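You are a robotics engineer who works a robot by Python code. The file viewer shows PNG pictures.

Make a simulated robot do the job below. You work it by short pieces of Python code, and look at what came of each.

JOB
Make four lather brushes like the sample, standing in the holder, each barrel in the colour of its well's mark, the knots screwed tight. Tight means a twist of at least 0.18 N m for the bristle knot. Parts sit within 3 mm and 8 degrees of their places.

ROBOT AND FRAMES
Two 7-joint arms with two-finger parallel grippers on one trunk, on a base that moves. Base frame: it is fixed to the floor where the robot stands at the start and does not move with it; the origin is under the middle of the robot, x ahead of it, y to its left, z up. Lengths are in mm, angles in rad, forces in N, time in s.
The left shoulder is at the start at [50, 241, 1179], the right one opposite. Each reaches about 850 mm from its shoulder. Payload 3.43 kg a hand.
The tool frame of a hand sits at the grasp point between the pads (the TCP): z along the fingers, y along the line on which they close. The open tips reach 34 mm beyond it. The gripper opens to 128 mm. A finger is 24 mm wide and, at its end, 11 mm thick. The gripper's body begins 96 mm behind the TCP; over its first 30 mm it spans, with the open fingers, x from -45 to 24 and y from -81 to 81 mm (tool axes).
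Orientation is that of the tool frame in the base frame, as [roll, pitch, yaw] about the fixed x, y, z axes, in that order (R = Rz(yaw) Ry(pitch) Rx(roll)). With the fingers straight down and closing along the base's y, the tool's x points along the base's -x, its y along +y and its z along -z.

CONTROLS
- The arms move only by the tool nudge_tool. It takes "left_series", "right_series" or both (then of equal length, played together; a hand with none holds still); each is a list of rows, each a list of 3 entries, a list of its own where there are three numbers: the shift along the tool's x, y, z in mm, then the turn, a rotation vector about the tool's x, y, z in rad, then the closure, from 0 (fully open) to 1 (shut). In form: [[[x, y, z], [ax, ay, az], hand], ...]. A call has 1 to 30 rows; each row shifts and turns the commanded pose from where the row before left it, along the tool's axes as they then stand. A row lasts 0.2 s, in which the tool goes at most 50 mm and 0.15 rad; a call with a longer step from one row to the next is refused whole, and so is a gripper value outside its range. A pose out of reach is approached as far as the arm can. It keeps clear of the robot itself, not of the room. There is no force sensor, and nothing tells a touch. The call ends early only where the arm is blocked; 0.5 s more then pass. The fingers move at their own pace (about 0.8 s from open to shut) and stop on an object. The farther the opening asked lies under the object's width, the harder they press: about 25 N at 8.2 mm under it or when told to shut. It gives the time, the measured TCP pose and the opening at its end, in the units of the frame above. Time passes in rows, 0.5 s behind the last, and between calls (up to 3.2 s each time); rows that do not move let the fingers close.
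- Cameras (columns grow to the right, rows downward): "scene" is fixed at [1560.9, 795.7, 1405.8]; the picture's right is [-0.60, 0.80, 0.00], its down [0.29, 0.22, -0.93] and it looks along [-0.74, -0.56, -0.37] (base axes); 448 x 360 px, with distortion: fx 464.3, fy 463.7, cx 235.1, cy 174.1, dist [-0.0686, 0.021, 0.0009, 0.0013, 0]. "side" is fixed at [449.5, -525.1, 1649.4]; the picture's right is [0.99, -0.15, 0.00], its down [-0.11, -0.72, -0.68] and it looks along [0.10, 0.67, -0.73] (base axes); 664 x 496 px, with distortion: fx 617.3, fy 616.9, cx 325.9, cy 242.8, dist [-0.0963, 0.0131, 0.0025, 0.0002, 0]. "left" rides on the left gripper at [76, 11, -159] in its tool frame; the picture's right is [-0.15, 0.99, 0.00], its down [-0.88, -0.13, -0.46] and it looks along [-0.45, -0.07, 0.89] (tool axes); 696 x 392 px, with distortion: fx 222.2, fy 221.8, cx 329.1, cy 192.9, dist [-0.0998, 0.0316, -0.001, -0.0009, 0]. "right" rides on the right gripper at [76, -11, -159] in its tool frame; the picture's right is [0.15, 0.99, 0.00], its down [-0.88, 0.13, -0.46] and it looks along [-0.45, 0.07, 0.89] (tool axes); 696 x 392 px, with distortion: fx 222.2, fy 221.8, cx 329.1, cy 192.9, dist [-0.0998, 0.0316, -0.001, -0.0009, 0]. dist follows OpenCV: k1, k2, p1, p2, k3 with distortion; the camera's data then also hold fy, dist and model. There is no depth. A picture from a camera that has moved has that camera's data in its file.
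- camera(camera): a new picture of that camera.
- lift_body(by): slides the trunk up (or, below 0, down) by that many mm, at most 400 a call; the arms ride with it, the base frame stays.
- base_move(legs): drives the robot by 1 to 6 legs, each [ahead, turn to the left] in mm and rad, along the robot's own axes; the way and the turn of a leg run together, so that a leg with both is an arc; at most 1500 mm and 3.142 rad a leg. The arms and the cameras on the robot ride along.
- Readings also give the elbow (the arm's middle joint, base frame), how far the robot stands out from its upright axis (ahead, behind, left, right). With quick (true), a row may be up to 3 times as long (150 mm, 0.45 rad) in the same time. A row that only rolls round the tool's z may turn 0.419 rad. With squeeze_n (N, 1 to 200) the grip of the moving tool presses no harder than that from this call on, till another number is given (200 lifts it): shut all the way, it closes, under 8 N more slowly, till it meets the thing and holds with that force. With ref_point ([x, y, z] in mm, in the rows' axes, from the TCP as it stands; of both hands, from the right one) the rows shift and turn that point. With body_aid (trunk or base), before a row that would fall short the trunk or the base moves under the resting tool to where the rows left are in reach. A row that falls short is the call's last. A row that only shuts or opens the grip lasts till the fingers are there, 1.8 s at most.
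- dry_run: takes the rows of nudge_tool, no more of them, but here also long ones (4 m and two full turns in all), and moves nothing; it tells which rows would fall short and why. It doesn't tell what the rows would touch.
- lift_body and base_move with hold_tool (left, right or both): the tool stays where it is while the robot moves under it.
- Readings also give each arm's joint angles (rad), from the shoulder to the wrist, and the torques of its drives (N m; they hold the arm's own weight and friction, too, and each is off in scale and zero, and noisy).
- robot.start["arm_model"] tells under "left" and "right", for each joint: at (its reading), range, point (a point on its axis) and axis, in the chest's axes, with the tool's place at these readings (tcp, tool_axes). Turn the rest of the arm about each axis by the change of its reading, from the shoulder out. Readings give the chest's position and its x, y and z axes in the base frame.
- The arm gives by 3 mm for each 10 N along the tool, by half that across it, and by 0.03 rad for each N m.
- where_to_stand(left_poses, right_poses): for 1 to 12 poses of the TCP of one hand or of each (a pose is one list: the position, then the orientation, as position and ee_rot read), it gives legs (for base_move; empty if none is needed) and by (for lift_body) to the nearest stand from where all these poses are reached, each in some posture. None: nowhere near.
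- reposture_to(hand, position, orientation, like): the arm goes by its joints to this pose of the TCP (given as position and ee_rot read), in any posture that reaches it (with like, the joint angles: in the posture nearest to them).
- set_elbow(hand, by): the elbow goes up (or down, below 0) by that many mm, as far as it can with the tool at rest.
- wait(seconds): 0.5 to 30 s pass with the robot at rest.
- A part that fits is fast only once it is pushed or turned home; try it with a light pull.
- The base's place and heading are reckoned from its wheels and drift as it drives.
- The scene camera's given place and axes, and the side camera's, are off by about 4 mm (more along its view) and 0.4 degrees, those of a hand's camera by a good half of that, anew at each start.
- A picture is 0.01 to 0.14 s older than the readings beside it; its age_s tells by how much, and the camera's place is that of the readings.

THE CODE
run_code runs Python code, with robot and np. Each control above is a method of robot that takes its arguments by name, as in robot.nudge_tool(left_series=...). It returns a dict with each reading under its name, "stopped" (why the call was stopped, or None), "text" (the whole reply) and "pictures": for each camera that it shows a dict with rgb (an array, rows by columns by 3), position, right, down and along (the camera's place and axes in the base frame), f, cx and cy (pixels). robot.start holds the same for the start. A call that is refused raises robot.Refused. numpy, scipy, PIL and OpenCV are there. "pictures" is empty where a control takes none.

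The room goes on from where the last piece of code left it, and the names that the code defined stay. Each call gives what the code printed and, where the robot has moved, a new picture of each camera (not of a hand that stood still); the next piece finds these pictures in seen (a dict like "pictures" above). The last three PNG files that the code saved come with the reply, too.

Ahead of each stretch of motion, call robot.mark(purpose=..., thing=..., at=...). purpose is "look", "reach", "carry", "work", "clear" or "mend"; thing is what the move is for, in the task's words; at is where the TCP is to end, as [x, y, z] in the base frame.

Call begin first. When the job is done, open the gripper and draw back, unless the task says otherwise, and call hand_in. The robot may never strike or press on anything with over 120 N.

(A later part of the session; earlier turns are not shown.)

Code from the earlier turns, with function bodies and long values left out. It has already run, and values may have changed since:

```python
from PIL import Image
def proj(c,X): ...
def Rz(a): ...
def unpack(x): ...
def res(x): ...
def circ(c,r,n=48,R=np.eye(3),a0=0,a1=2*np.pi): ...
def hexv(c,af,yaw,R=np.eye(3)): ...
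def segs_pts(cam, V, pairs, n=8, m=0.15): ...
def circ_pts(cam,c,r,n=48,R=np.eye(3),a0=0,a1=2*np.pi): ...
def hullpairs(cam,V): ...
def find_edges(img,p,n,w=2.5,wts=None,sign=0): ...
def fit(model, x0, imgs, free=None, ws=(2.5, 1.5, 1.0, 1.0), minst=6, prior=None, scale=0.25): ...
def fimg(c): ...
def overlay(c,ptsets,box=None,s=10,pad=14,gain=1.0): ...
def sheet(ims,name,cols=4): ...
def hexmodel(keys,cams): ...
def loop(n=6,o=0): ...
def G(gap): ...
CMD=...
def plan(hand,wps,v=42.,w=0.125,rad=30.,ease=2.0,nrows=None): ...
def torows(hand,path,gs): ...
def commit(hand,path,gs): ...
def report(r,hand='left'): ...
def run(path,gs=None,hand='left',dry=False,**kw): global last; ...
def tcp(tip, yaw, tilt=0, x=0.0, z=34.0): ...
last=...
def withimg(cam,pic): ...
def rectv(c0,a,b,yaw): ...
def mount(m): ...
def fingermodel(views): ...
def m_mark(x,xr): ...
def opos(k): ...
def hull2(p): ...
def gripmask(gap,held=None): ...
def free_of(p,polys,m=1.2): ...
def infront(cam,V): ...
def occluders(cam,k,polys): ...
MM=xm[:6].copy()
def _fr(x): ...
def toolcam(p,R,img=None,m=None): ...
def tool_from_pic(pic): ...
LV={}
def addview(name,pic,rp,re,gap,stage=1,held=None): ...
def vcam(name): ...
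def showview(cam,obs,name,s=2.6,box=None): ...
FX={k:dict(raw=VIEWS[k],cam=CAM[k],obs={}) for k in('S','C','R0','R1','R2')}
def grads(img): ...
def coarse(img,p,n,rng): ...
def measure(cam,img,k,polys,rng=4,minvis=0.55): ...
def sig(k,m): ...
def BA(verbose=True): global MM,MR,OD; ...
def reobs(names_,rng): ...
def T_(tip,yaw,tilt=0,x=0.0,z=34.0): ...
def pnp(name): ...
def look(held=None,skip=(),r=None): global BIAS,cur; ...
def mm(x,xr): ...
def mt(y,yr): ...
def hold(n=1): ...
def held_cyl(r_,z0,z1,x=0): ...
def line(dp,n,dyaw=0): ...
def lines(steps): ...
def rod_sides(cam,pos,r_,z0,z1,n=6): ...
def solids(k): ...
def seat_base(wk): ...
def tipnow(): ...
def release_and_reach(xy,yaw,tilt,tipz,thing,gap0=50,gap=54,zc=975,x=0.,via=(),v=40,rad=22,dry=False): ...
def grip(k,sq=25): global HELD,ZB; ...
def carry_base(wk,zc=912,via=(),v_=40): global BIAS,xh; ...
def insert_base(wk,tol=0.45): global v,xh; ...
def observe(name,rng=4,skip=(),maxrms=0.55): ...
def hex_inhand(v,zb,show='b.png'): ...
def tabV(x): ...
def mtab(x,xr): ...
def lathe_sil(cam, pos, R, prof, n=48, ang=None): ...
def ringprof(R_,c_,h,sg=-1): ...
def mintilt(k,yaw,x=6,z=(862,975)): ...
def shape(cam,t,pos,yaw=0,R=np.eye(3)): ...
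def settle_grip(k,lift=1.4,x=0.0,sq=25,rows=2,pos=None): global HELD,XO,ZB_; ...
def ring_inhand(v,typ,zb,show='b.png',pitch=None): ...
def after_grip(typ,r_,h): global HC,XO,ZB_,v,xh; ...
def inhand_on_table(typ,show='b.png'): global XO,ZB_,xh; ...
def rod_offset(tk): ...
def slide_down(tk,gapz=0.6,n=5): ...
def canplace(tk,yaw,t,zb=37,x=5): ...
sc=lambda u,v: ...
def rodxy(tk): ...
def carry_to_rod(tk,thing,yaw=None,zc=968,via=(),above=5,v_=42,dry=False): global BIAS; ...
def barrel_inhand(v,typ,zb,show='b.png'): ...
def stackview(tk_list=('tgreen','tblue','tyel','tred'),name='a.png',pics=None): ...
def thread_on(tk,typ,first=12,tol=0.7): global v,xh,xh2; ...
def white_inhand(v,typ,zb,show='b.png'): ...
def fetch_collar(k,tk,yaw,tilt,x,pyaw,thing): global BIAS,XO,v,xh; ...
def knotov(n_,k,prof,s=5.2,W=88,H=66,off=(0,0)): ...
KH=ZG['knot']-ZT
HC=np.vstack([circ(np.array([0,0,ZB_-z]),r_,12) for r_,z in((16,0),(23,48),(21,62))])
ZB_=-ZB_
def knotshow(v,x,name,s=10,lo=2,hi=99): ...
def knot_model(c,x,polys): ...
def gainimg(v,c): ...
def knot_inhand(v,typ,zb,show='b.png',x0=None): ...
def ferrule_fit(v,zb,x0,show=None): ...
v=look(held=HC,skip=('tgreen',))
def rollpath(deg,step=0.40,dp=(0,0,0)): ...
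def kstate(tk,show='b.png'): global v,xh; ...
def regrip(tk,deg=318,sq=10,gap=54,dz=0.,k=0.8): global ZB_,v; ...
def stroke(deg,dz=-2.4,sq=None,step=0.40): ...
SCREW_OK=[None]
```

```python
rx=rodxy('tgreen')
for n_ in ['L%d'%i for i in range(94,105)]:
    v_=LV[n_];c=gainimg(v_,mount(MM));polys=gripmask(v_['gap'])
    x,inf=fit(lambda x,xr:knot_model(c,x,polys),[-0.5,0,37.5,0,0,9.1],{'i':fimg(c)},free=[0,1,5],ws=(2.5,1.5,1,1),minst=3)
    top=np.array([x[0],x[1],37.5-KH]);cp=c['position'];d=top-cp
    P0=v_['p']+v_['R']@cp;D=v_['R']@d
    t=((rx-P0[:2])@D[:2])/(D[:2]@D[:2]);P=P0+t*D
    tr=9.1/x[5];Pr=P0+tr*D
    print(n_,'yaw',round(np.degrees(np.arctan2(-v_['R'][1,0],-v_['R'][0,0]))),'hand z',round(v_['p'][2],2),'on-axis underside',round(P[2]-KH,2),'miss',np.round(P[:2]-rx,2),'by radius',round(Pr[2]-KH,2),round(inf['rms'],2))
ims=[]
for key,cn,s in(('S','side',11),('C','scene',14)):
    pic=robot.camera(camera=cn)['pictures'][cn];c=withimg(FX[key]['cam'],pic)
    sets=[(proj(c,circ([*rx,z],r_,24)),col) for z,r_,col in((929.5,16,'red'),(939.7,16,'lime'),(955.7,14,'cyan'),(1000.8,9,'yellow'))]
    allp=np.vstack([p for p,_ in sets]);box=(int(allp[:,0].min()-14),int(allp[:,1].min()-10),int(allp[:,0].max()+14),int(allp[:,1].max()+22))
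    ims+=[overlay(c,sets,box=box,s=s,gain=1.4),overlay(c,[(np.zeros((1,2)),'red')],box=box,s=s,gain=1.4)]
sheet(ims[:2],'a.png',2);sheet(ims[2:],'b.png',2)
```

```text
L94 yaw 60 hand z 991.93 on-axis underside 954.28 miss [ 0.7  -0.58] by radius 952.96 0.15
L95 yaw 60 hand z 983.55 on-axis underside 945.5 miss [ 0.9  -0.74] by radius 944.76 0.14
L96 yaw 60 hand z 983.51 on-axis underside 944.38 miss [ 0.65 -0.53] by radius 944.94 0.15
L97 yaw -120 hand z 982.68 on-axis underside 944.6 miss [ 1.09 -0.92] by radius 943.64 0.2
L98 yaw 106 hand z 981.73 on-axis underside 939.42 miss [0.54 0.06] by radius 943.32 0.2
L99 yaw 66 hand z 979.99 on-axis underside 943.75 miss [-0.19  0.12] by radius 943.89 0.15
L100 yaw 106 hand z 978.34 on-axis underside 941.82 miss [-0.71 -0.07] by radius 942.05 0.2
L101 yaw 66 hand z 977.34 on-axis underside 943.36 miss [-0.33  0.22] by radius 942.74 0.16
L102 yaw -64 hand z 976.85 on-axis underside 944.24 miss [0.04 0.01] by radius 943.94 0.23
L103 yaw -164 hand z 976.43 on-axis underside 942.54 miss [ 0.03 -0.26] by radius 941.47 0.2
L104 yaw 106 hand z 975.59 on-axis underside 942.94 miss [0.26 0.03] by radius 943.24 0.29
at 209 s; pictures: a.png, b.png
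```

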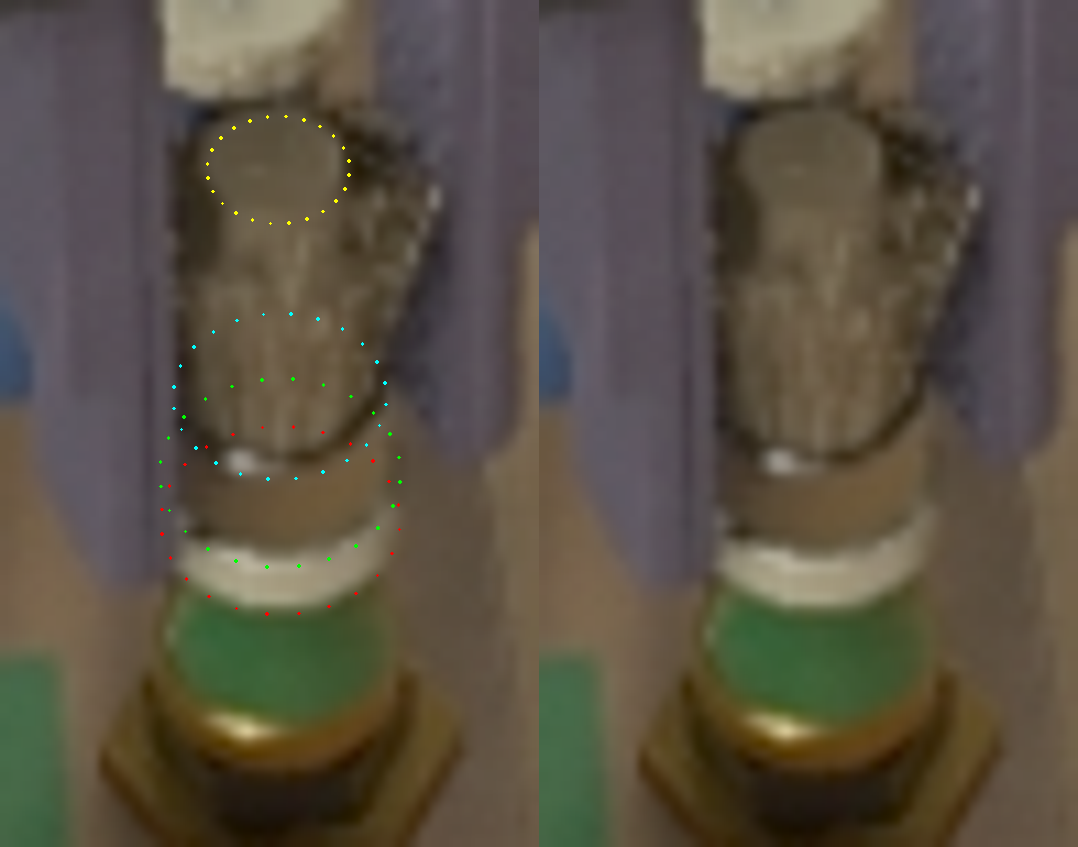

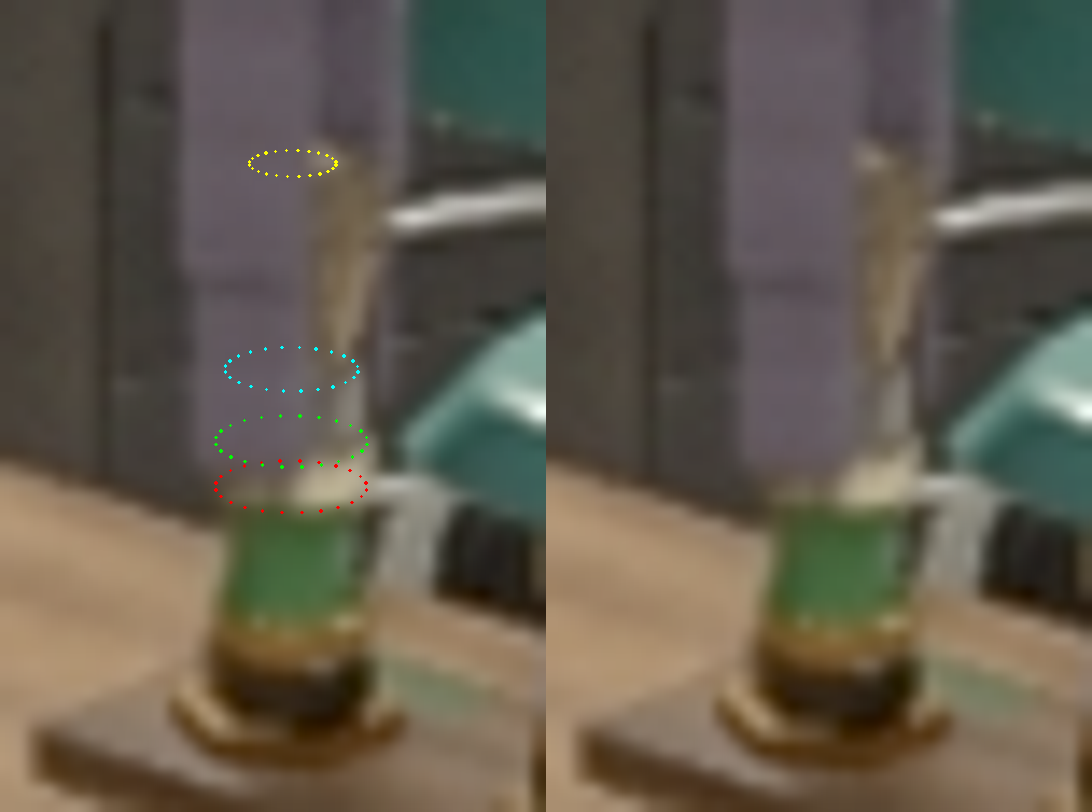

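```python
from scipy import ndimage as ndi
def knotpolar(n_,zb=None,nth=360):
    v_=LV[n_];c=gainimg(v_,mount(MM));polys=gripmask(v_['gap'])
    x,inf=fit(lambda x,xr:knot_model(c,x,polys),[-0.5,0,37.5,0,0,9.1],{'i':fimg(c)},free=[0,1,5],ws=(2.5,1.5,1,1),minst=3)
    g=np.asarray(v_['rgb']).astype(float).mean(2);g=np.log(g+8);hp=ndi.gaussian_filter(g,0.5)-ndi.gaussian_filter(g,2.0)
    prof=[(r_,KH) for r_ in np.arange(3,8.1,0.7)]+[(r_,z) for r_,z in zip(np.linspace(11,19,14),np.linspace(59.5,47,14))]+[(r_,z) for r_,z in zip(np.linspace(19,13,10),np.linspace(44,22,10))]
    out=[]
    for r_,z in prof:
        p=proj(c,circ(np.array([x[0],x[1],37.5-z]),r_,nth));out.append(ndi.map_coordinates(hp,[p[:,1],p[:,0]],order=1))
    return np.array(out),hp
def rotmatch(a,b):
    A=knotpolar(a)[0][:22];B=knotpolar(b)[0][:22];A=A-A.mean(1,keepdims=True);B=B-B.mean(1,keepdims=True)
    cc=np.array([(A*np.roll(B,k,1)).sum() for k in range(360)])/np.sqrt((A*A).sum()*(B*B).sum())
    o=np.argsort(-cc);res=[]
    for k in o:
        if all(min(abs(k-j),360-abs(k-j))>8 for j,_ in res): res.append((int(k),round(cc[k],2)))
        if len(res)==3:break
    return [((k+180)%360-180,s) for k,s in res]
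for a,b in [(96,97),(97,98),(98,99),(96,99),(99,100),(100,101),(99,101),(101,102),(102,103),(103,104),(101,104),(100,104),(98,100)]:
    print(a,b,rotmatch('L%d'%a,'L%d'%b))
ims=[]
for i in (99,100,101,102,103,104):
    hp=knotpolar('L%d'%i)[1][160:230,292:362];ims.append(Image.fromarray(np.clip(128+hp*900,0,255).astype(np.uint8)).resize((600,600),Image.BICUBIC).convert('RGB'))
sheet(ims,'a.png',3)
```

```text
96 97 [(-1, np.float64(0.46)), (-20, np.float64(0.25)), (28, np.float64(0.23))]
97 98 [(1, np.float64(0.36)), (-29, np.float64(0.23)), (32, np.float64(0.22))]
98 99 [(20, np.float64(0.31)), (-25, np.float64(0.19)), (-41, np.float64(0.17))]
96 99 [(0, np.float64(0.34)), (13, np.float64(0.26)), (31, np.float64(0.25))]
99 100 [(47, np.float64(0.15)), (79, np.float64(0.13)), (0, np.float64(0.09))]
100 101 [(1, np.float64(0.22)), (-121, np.float64(0.1)), (-72, np.float64(0.1))]
99 101 [(-13, np.float64(0.4)), (4, np.float64(0.3)), (-25, np.float64(0.25))]
101 102 [(0, np.float64(0.41)), (-9, np.float64(0.19)), (53, np.float64(0.15))]
102 103 [(0, np.float64(0.32)), (-13, np.float64(0.23)), (18, np.float64(0.2))]
103 104 [(43, np.float64(0.21)), (56, np.float64(0.17)), (1, np.float64(0.15))]
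101 104 [(-1, np.float64(0.26)), (56, np.float64(0.2)), (15, np.float64(0.18))]
100 104 [(-15, np.float64(0.25)), (-24, np.float64(0.18)), (1, np.float64(0.16))]
98 100 [(-28, np.float64(0.19)), (5, np.float64(0.18)), (39, np.float64(0.14))]
at 209 s; pictures: a.png
```

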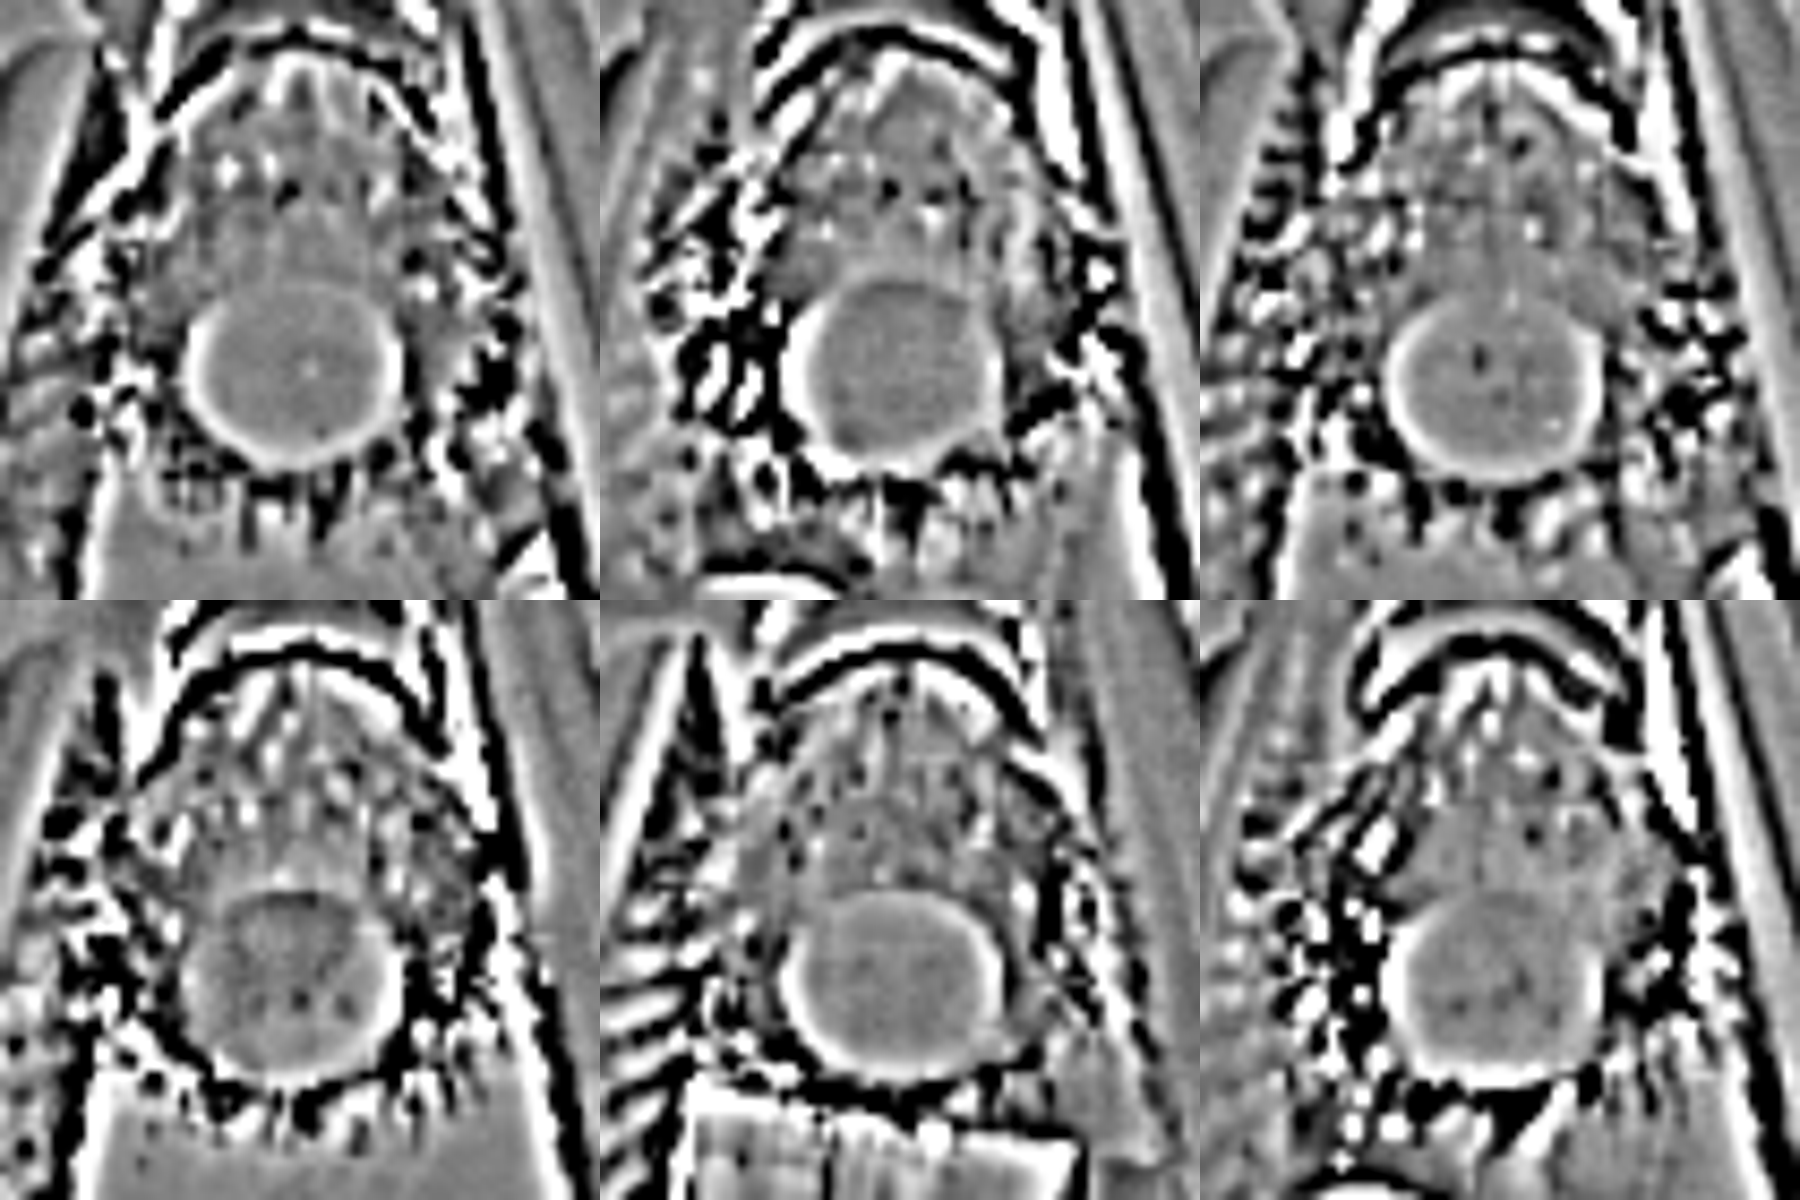

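```python
def topray(n_):
    v_=LV[n_];c=gainimg(v_,mount(MM));polys=gripmask(v_['gap'])
    g=v_['R'].T@(np.r_[rodxy(TK),KZ0+KH]-v_['p'])
    x,inf=fit(lambda x,xr:knot_model(c,x,polys),[g[0],g[1],g[2]+KH,0,0,9.1],{'i':fimg(c)},free=[0,1,5],ws=(2.5,1.5,1,1),minst=3)
    d=np.array([x[0],x[1],x[2]-KH])-c['position'];P0=v_['p']+v_['R']@c['position'];D=v_['R']@d
    return P0,D/np.linalg.norm(D),(P0+D*9.1/x[5])[2]-KH,inf['rms'],x
def toptri(names):
    A=np.zeros((3,3));b=np.zeros(3);rs=[topray(n_) for n_ in names]
    for P0,D,zr,rms,x in rs: M=np.eye(3)-np.outer(D,D);A+=M;b+=M@P0
    P=np.linalg.solve(A,b);print('top centre',np.round(P[:2],2),'underside',round(P[2]-KH,2),'by radius',[round(r[2],1) for r in rs],'miss',[round(np.linalg.norm(np.cross(P-r[0],r[1])),2) for r in rs],'rms',[round(r[3],2) for r in rs]);return P
TK='tgreen';KZ0=942.5
FP={}
def fixedpics(tag): FP[tag]={cn:robot.camera(camera=cn)['pictures'][cn] for cn in('side','scene')}
run(hold(1),G(54));look(held=HC,skip=(TK,));nA=cur;fixedpics('gA')
pa=rollpath(180);pa=[(p+[0,0,2.0*(i+1)/len(pa)],R,q) for i,(p,R,q) in enumerate(pa)]
run(pa);look(held=HC,skip=(TK,));nB=cur;fixedpics('gB')
toptri([nA,nB])
pa=rollpath(140);run(pa);look(held=HC,skip=(TK,));nC=cur;fixedpics('gC')
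toptri([nA,nB,nC])
knotshow(LV[nB],topray(nB)[4],'a.png');knotshow(LV[nC],topray(nC)[4],'b.png')
```

```text
t=210.0 left cmd [530.9  34.5 974.1] q [-254.    0.] err [-0.4 -0.8  0.8] rot [ 0.002  0.003 -0.001] gap 53.8 chest [185.3, 0.2, 1180.5]
   j [1.573, 0.361, -1.475, 1.998, 1.616, -1.662, -2.793] tq [12.4, 0.28, 4.98, -0.1, 0.03, 0.02, 0.04] elbow [532.6, 331.9, 1184.9] 
L105 p [531.    32.51 974.98] vs reading [-0.28  0.08  0.12] bias [ 0.15 -2.03  0.83] rotbias [ 0.0031  0.0036 -0.0027] sd [0.33 0.29 0.45] n 3 {}
t=212.2 left cmd [530.9  34.5 976.1] q [-74.   0.] err [ 1.7 -1.4  0.1] rot [-0.001 -0.004  0.007] gap 53.8 chest [184.4, 0.9, 1181.7]
   j [1.655, 0.367, -1.548, 2.0, 1.66, -1.585, 0.353] tq [12.95, -0.48, 5.16, -0.47, 0.08, -0.12, -0.02] elbow [533.7, 332.9, 1203.9] 
L106 p [532.92  32.35 976.04] vs reading [ 0.3  -0.51 -0.12] bias [ 2.06 -2.2  -0.11] rotbias [-0.0013 -0.0034  0.0066] sd [0.21 0.2  0.5 ] n 4 {'knot3': [-1.01, 1.3], 'tblue': [-0.54, -0.69]}
top centre [531.85  31.66] underside 941.79 by radius [np.float64(942.2), np.float64(940.7)] miss [np.float64(0.51), np.float64(0.51)] rms [0.18, 0.13]
t=214.1 left cmd [530.9  34.5 976.1] q [66.  0.] err [ 1.2 -1.7 -0. ] rot [-0.    -0.001  0.005] gap 53.8 chest [185.4, 0.0, 1178.0]
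   j [1.752, 0.363, -1.639, 2.0, 1.721, -1.497, 2.786] tq [12.79, 0.63, 4.83, -0.87, -0.03, 0.08, -0.01] elbow [525.5, 333.0, 1231.2] 
L107 p [531.72  31.81 975.86] vs reading [-0.11  0.13 -0.19] bias [ 0.86 -2.73 -0.29] rotbias [-0.0009 -0.0027  0.0042] sd [0.35 0.27 0.44] n 2 {}
top centre [531.78  31.75] underside 941.81 by radius [np.float64(942.2), np.float64(940.7), np.float64(940.5)] miss [np.float64(0.45), np.float64(0.58), np.float64(0.2)] rms [0.18, 0.13, 0.14]
at 214 s; pictures: scene, left, side, a.png, b.png
```

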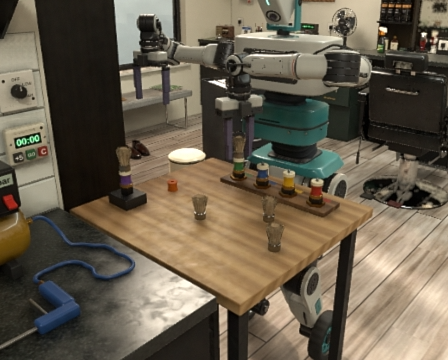

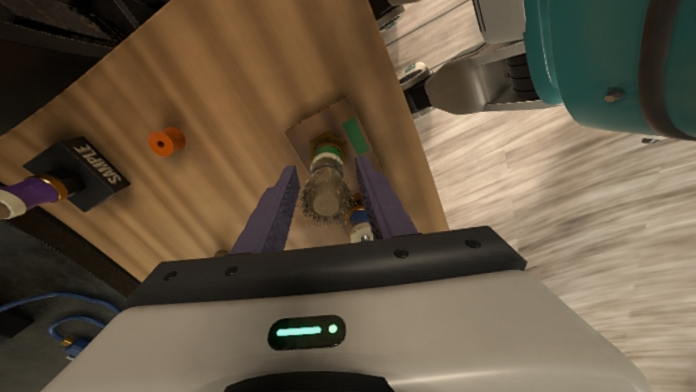

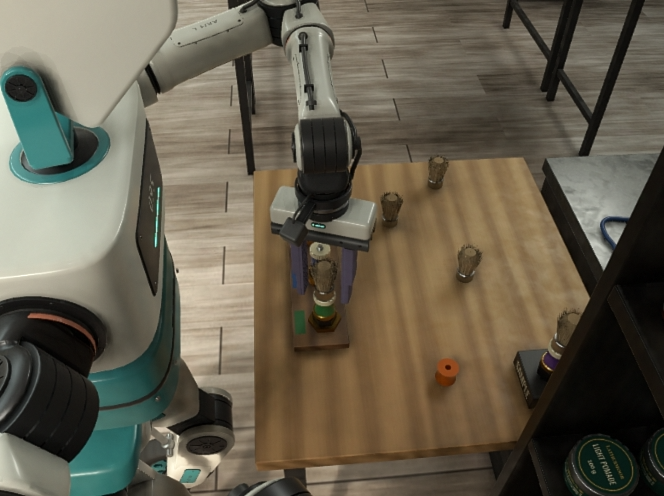

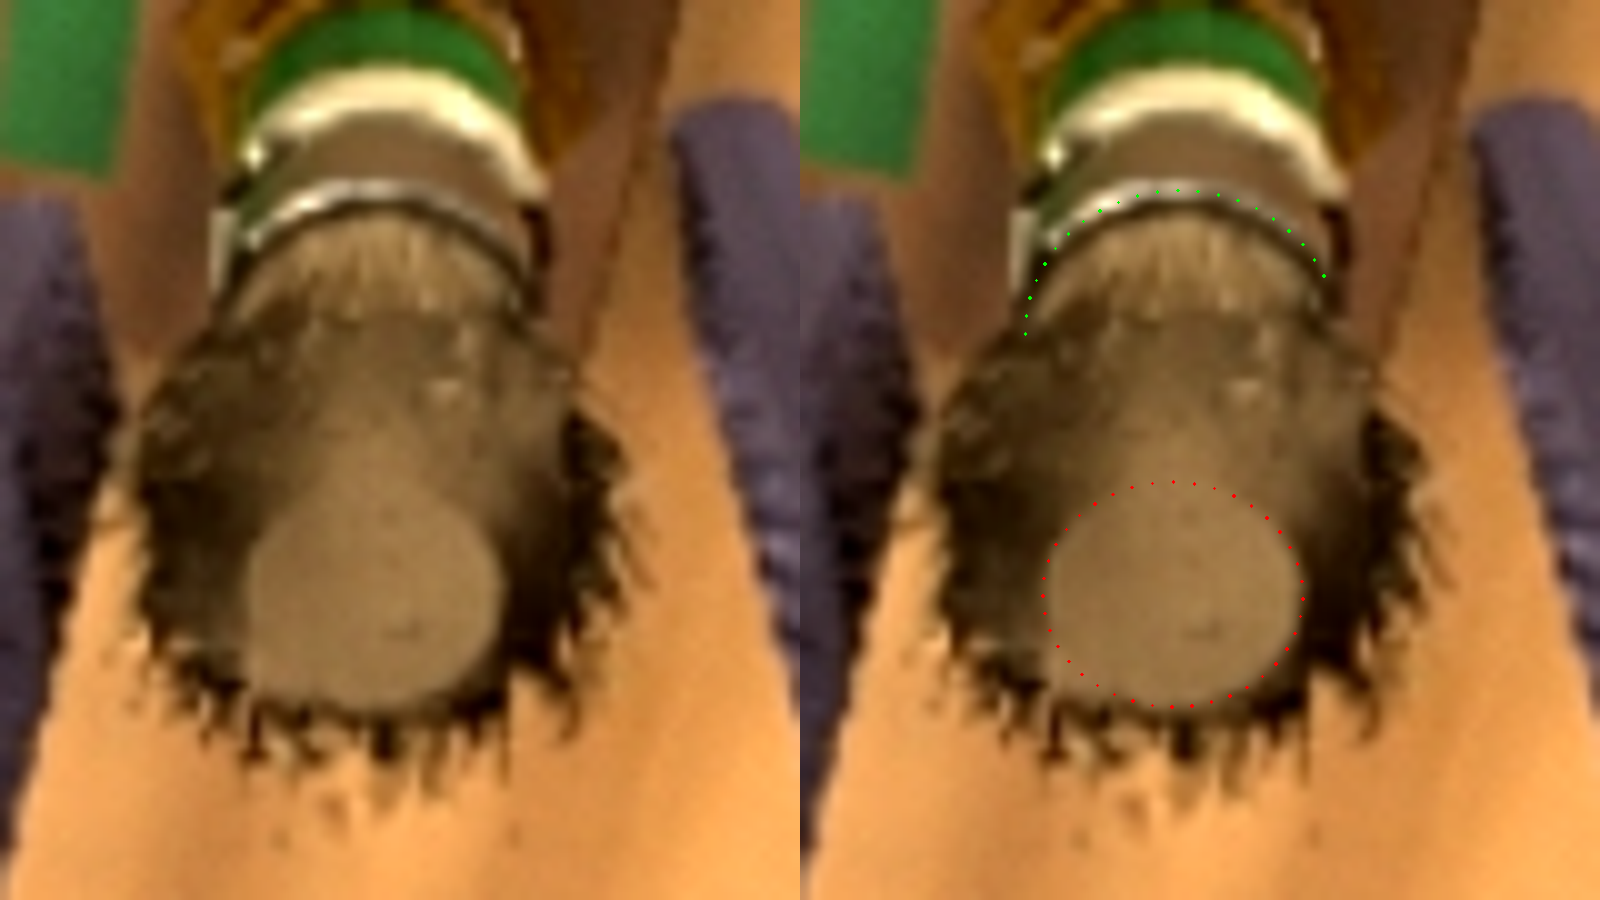

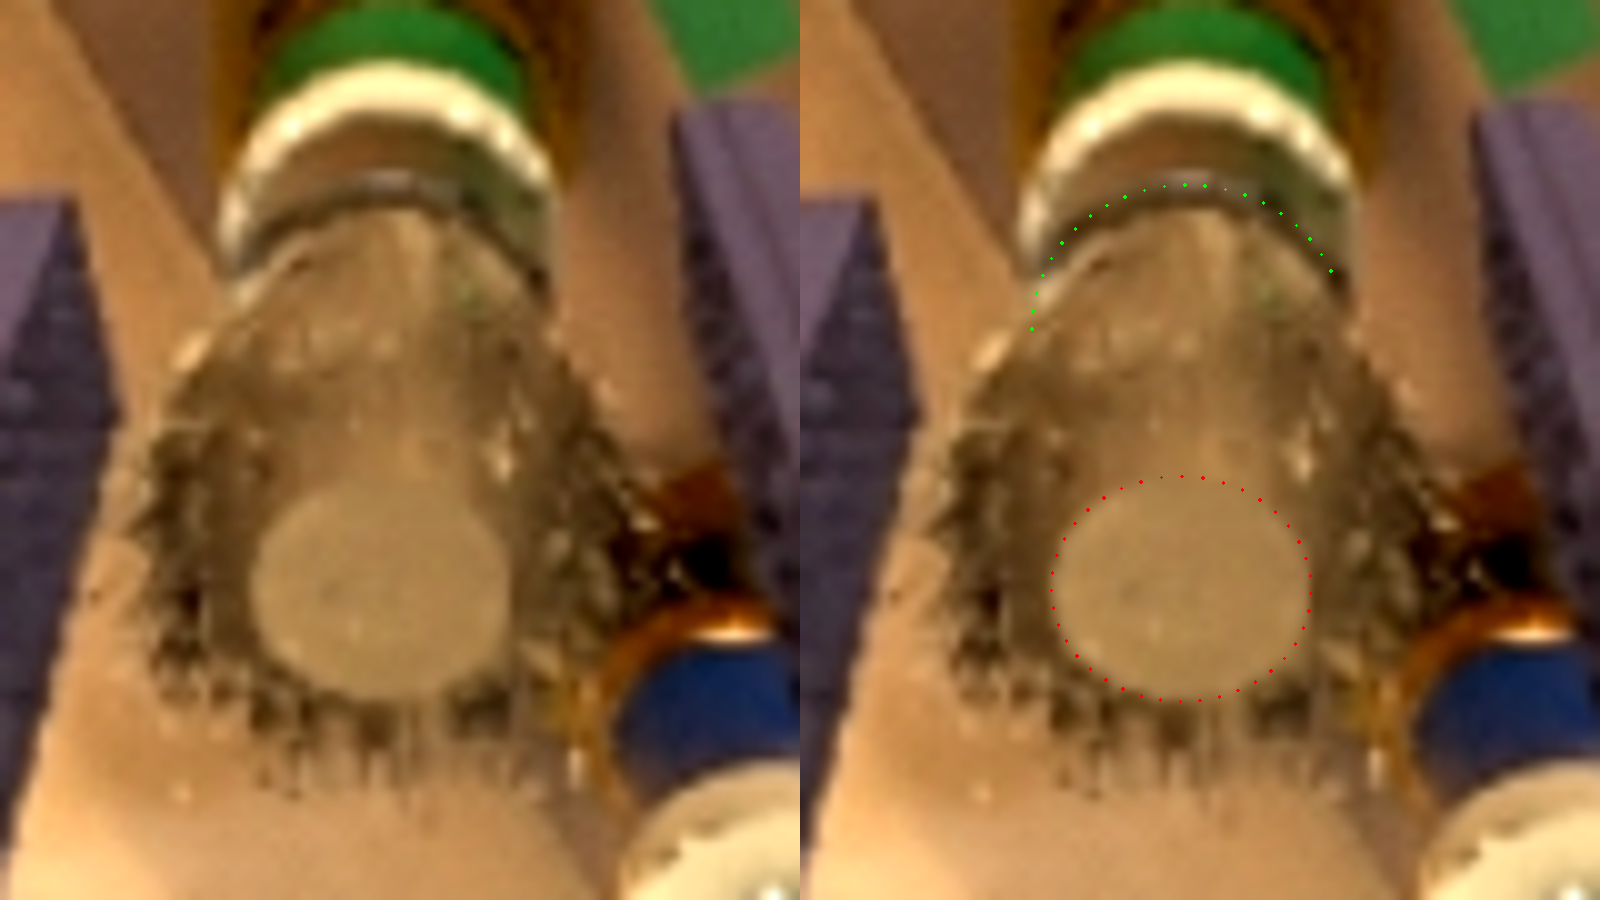

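```python
run(hold(1),1.0,squeeze_n=10);v=look(held=HC,skip=(TK,));ZB_=v['p'][2]-941.7;xh=knot_inhand(v,'knot',ZB_,'a.png')
stroke(322,dz=-1.5);e=kstate('tgreen','b.png')
```

```text
t=215.5 left cmd [530.9  34.5 976.1] q [66.  0.] err [ 1.  -1.5 -0.6] rot [-0.001 -0.004  0.006] gap 37.4 chest [185.5, -0.1, 1178.0]
   j [1.752, 0.365, -1.639, 2.002, 1.721, -1.497, 2.787] tq [12.71, 0.33, 4.76, -1.02, 0.04, -0.04, -0.04] elbow [527.3, 331.1, 1227.4] 
L108 p [531.72  32.11 975.64] vs reading [ 0.02  0.28 -0.08] bias [ 0.86 -2.44 -0.51] rotbias [-0.0012 -0.004   0.0052] sd [0.27 0.23 0.38] n 2 {}
knot top in hand [ 0.2078  0.0711 33.941   9.0292] 0.15596581635192788 35
t=218.9 left cmd [530.9  34.5 974.6] q [-256.    0.] err [ 2.1 -2.6 -0.6] rot [-0.005  0.003  0.003] gap 37.4 chest [185.9, -0.4, 1182.3]
   j [1.571, 0.363, -1.473, 1.997, 1.613, -1.656, -2.829] tq [13.05, -0.76, 4.85, -0.12, -0.18, -0.02, -0.07] elbow [533.8, 332.3, 1183.4] 
L109 p [532.92  31.28 974.19] vs reading [-0.25  0.31 -0.05] bias [ 2.06 -3.27 -0.46] rotbias [-0.0026  0.0033  0.0034] sd [0.43 0.32 0.55] n 2 {'knot3': [-0.48, 0.92]}
knot top in hand [ 0.2293  0.0403 33.941   9.1237] 0.1868426553138243 36
hole - rod tip [ 0.9519 -0.8338 -7.6049]
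yaw -256.0000000000001 underside 940.25 by reading 940.3 j7 -2.829 tq7 -0.07
at 219 s; pictures: scene, left, side, a.png, b.png
```

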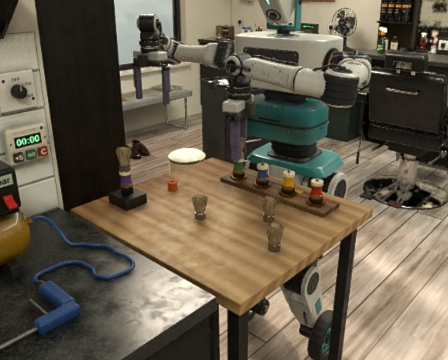

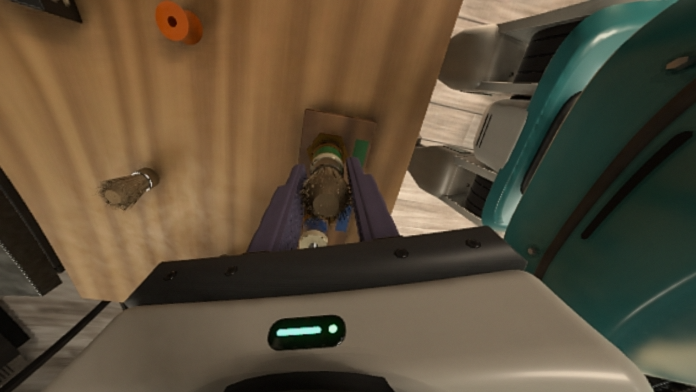

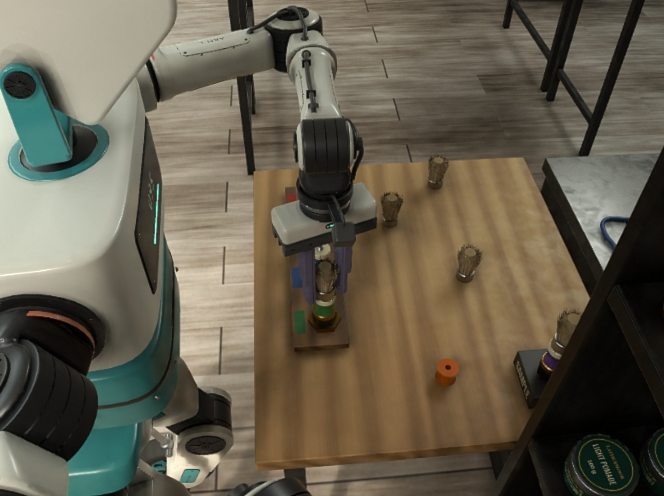

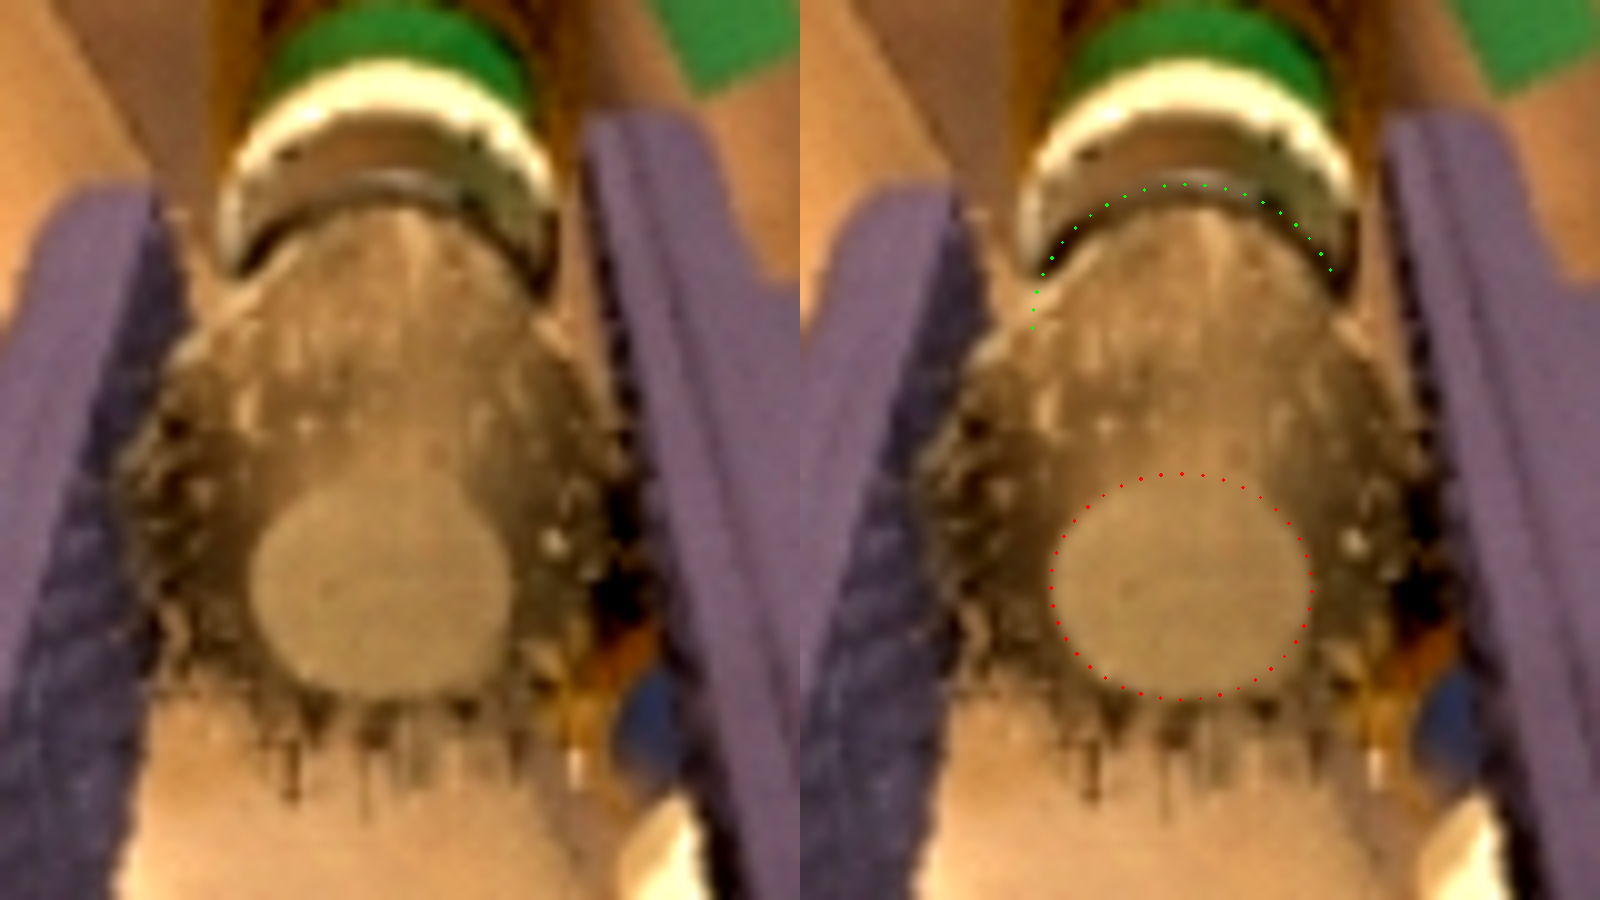

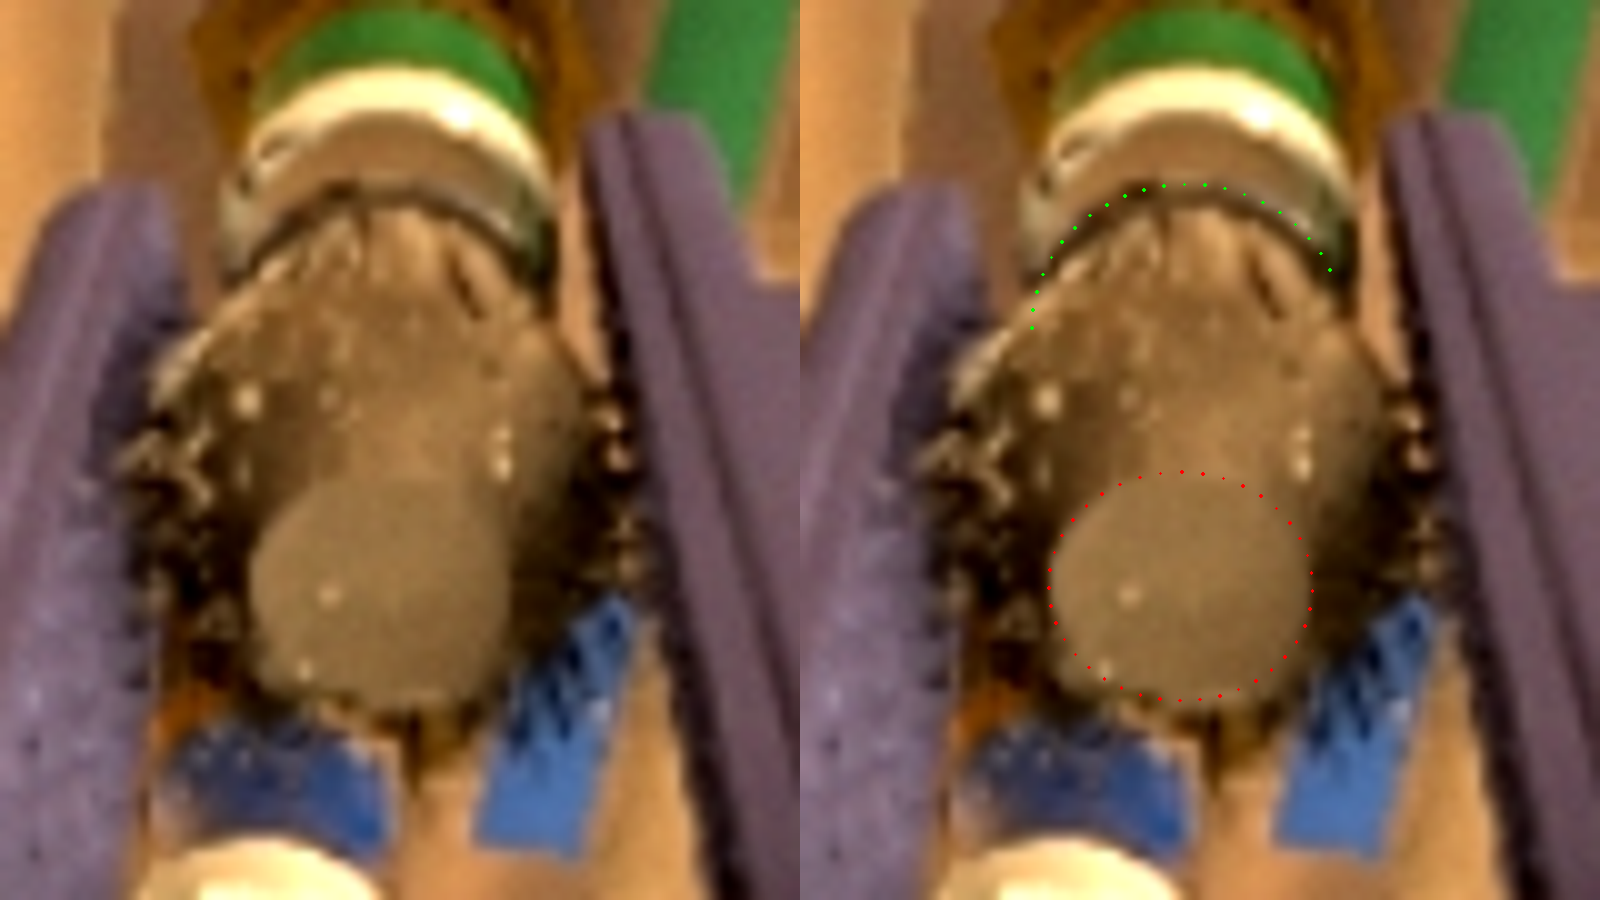

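```python
regrip('tgreen',deg=322,dz=0.6)
xh=knot_inhand(v,'knot',ZB_,'a.png');tot=1276
for d_ in (110,70,70,70):
    stroke(d_,dz=-0.4 if tot>1276 else -0.9,step=0.3);tot+=d_;e=kstate('tgreen','b.png');print('total',tot)
    if last['left_joint torques'][6]<-0.15: break
```

```text
t=224.7 left cmd [530.   35.  975.2] q [66.  0.] err [-0.1 -1.1 -2.1] rot [0.006 0.003 0.002] gap 37.1 chest [186.0, 0.9, 1177.3]
   j [1.747, 0.361, -1.635, 2.0, 1.721, -1.504, 2.784] tq [12.66, -0.22, 4.8, -0.98, 0.05, -0.05, -0.04] elbow [527.3, 331.9, 1226.8] 
L110 p [530.77  32.37 974.42] vs reading [ 0.23 -0.69  0.05] bias [ 0.75 -2.58 -0.83] rotbias [0.0048 0.0017 0.0011] sd [0.26 0.22 0.38] n 2 {}
ZB 34.12196742776695 ["left joints allow a turn about the tool's z of: [5.76, -0.175]"]
knot top in hand [-0.4525  0.1279 34.122   9.0805] 0.15388601215328426 39
t=226.7 left cmd [530.   35.  974.3] q [-44.   0.] err [ 1.7 -2.3 -1.7] rot [ 0.     0.001 -0.002] gap 36.7 chest [185.5, -0.3, 1179.1]
   j [1.662, 0.367, -1.557, 2.0, 1.669, -1.578, 0.867] tq [11.45, 0.12, 4.08, 0.09, 0.11, 0.03, -0.09] elbow [531.5, 334.0, 1203.7] 
L111 p [531.84  32.67 973.46] vs reading [-0.05  0.06  0.02] bias [ 1.82 -2.29 -0.89] rotbias [ 0.0006  0.0011 -0.0013] sd [0.2  0.19 0.47] n 4 {'tblue': [-0.35, -0.54]}
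knot top in hand [-0.6637  0.053  34.122   9.076 ] 0.1730551806035154 35
hole - rod tip [ 0.4434  0.4675 -8.5206]
yaw -44.000000000000114 underside 939.34 by reading 939.32 j7 0.867 tq7 -0.09
total 1386
t=228.0 left cmd [530.   35.  973.9] q [-114.    0.] err [ 1.7 -2.6 -1.4] rot [ 0.002 -0.     0.01 ] gap 37.0 chest [186.0, 0.9, 1176.3]
   j [1.649, 0.363, -1.539, 1.998, 1.662, -1.597, -0.34] tq [12.33, -0.76, 4.85, -0.41, -0.01, -0.11, -0.3] elbow [532.2, 331.6, 1201.4] 
L112 p [531.92  31.78 973.42] vs reading [ 0.19 -0.34  0.31] bias [ 1.9  -3.17 -0.53] rotbias [ 0.0015 -0.0003  0.0084] sd [0.22 0.23 0.31] n 4 {}
knot top in hand [-0.7013 -0.0482 34.122   9.1369] 0.15625643289148883 40
hole - rod tip [-0.262  -0.5825 -8.5618]
yaw -114.00000000000011 underside 939.3 by reading 938.99 j7 -0.34 tq7 -0.3
total 1456
at 228 s; pictures: scene, left, side, a.png, b.png
```

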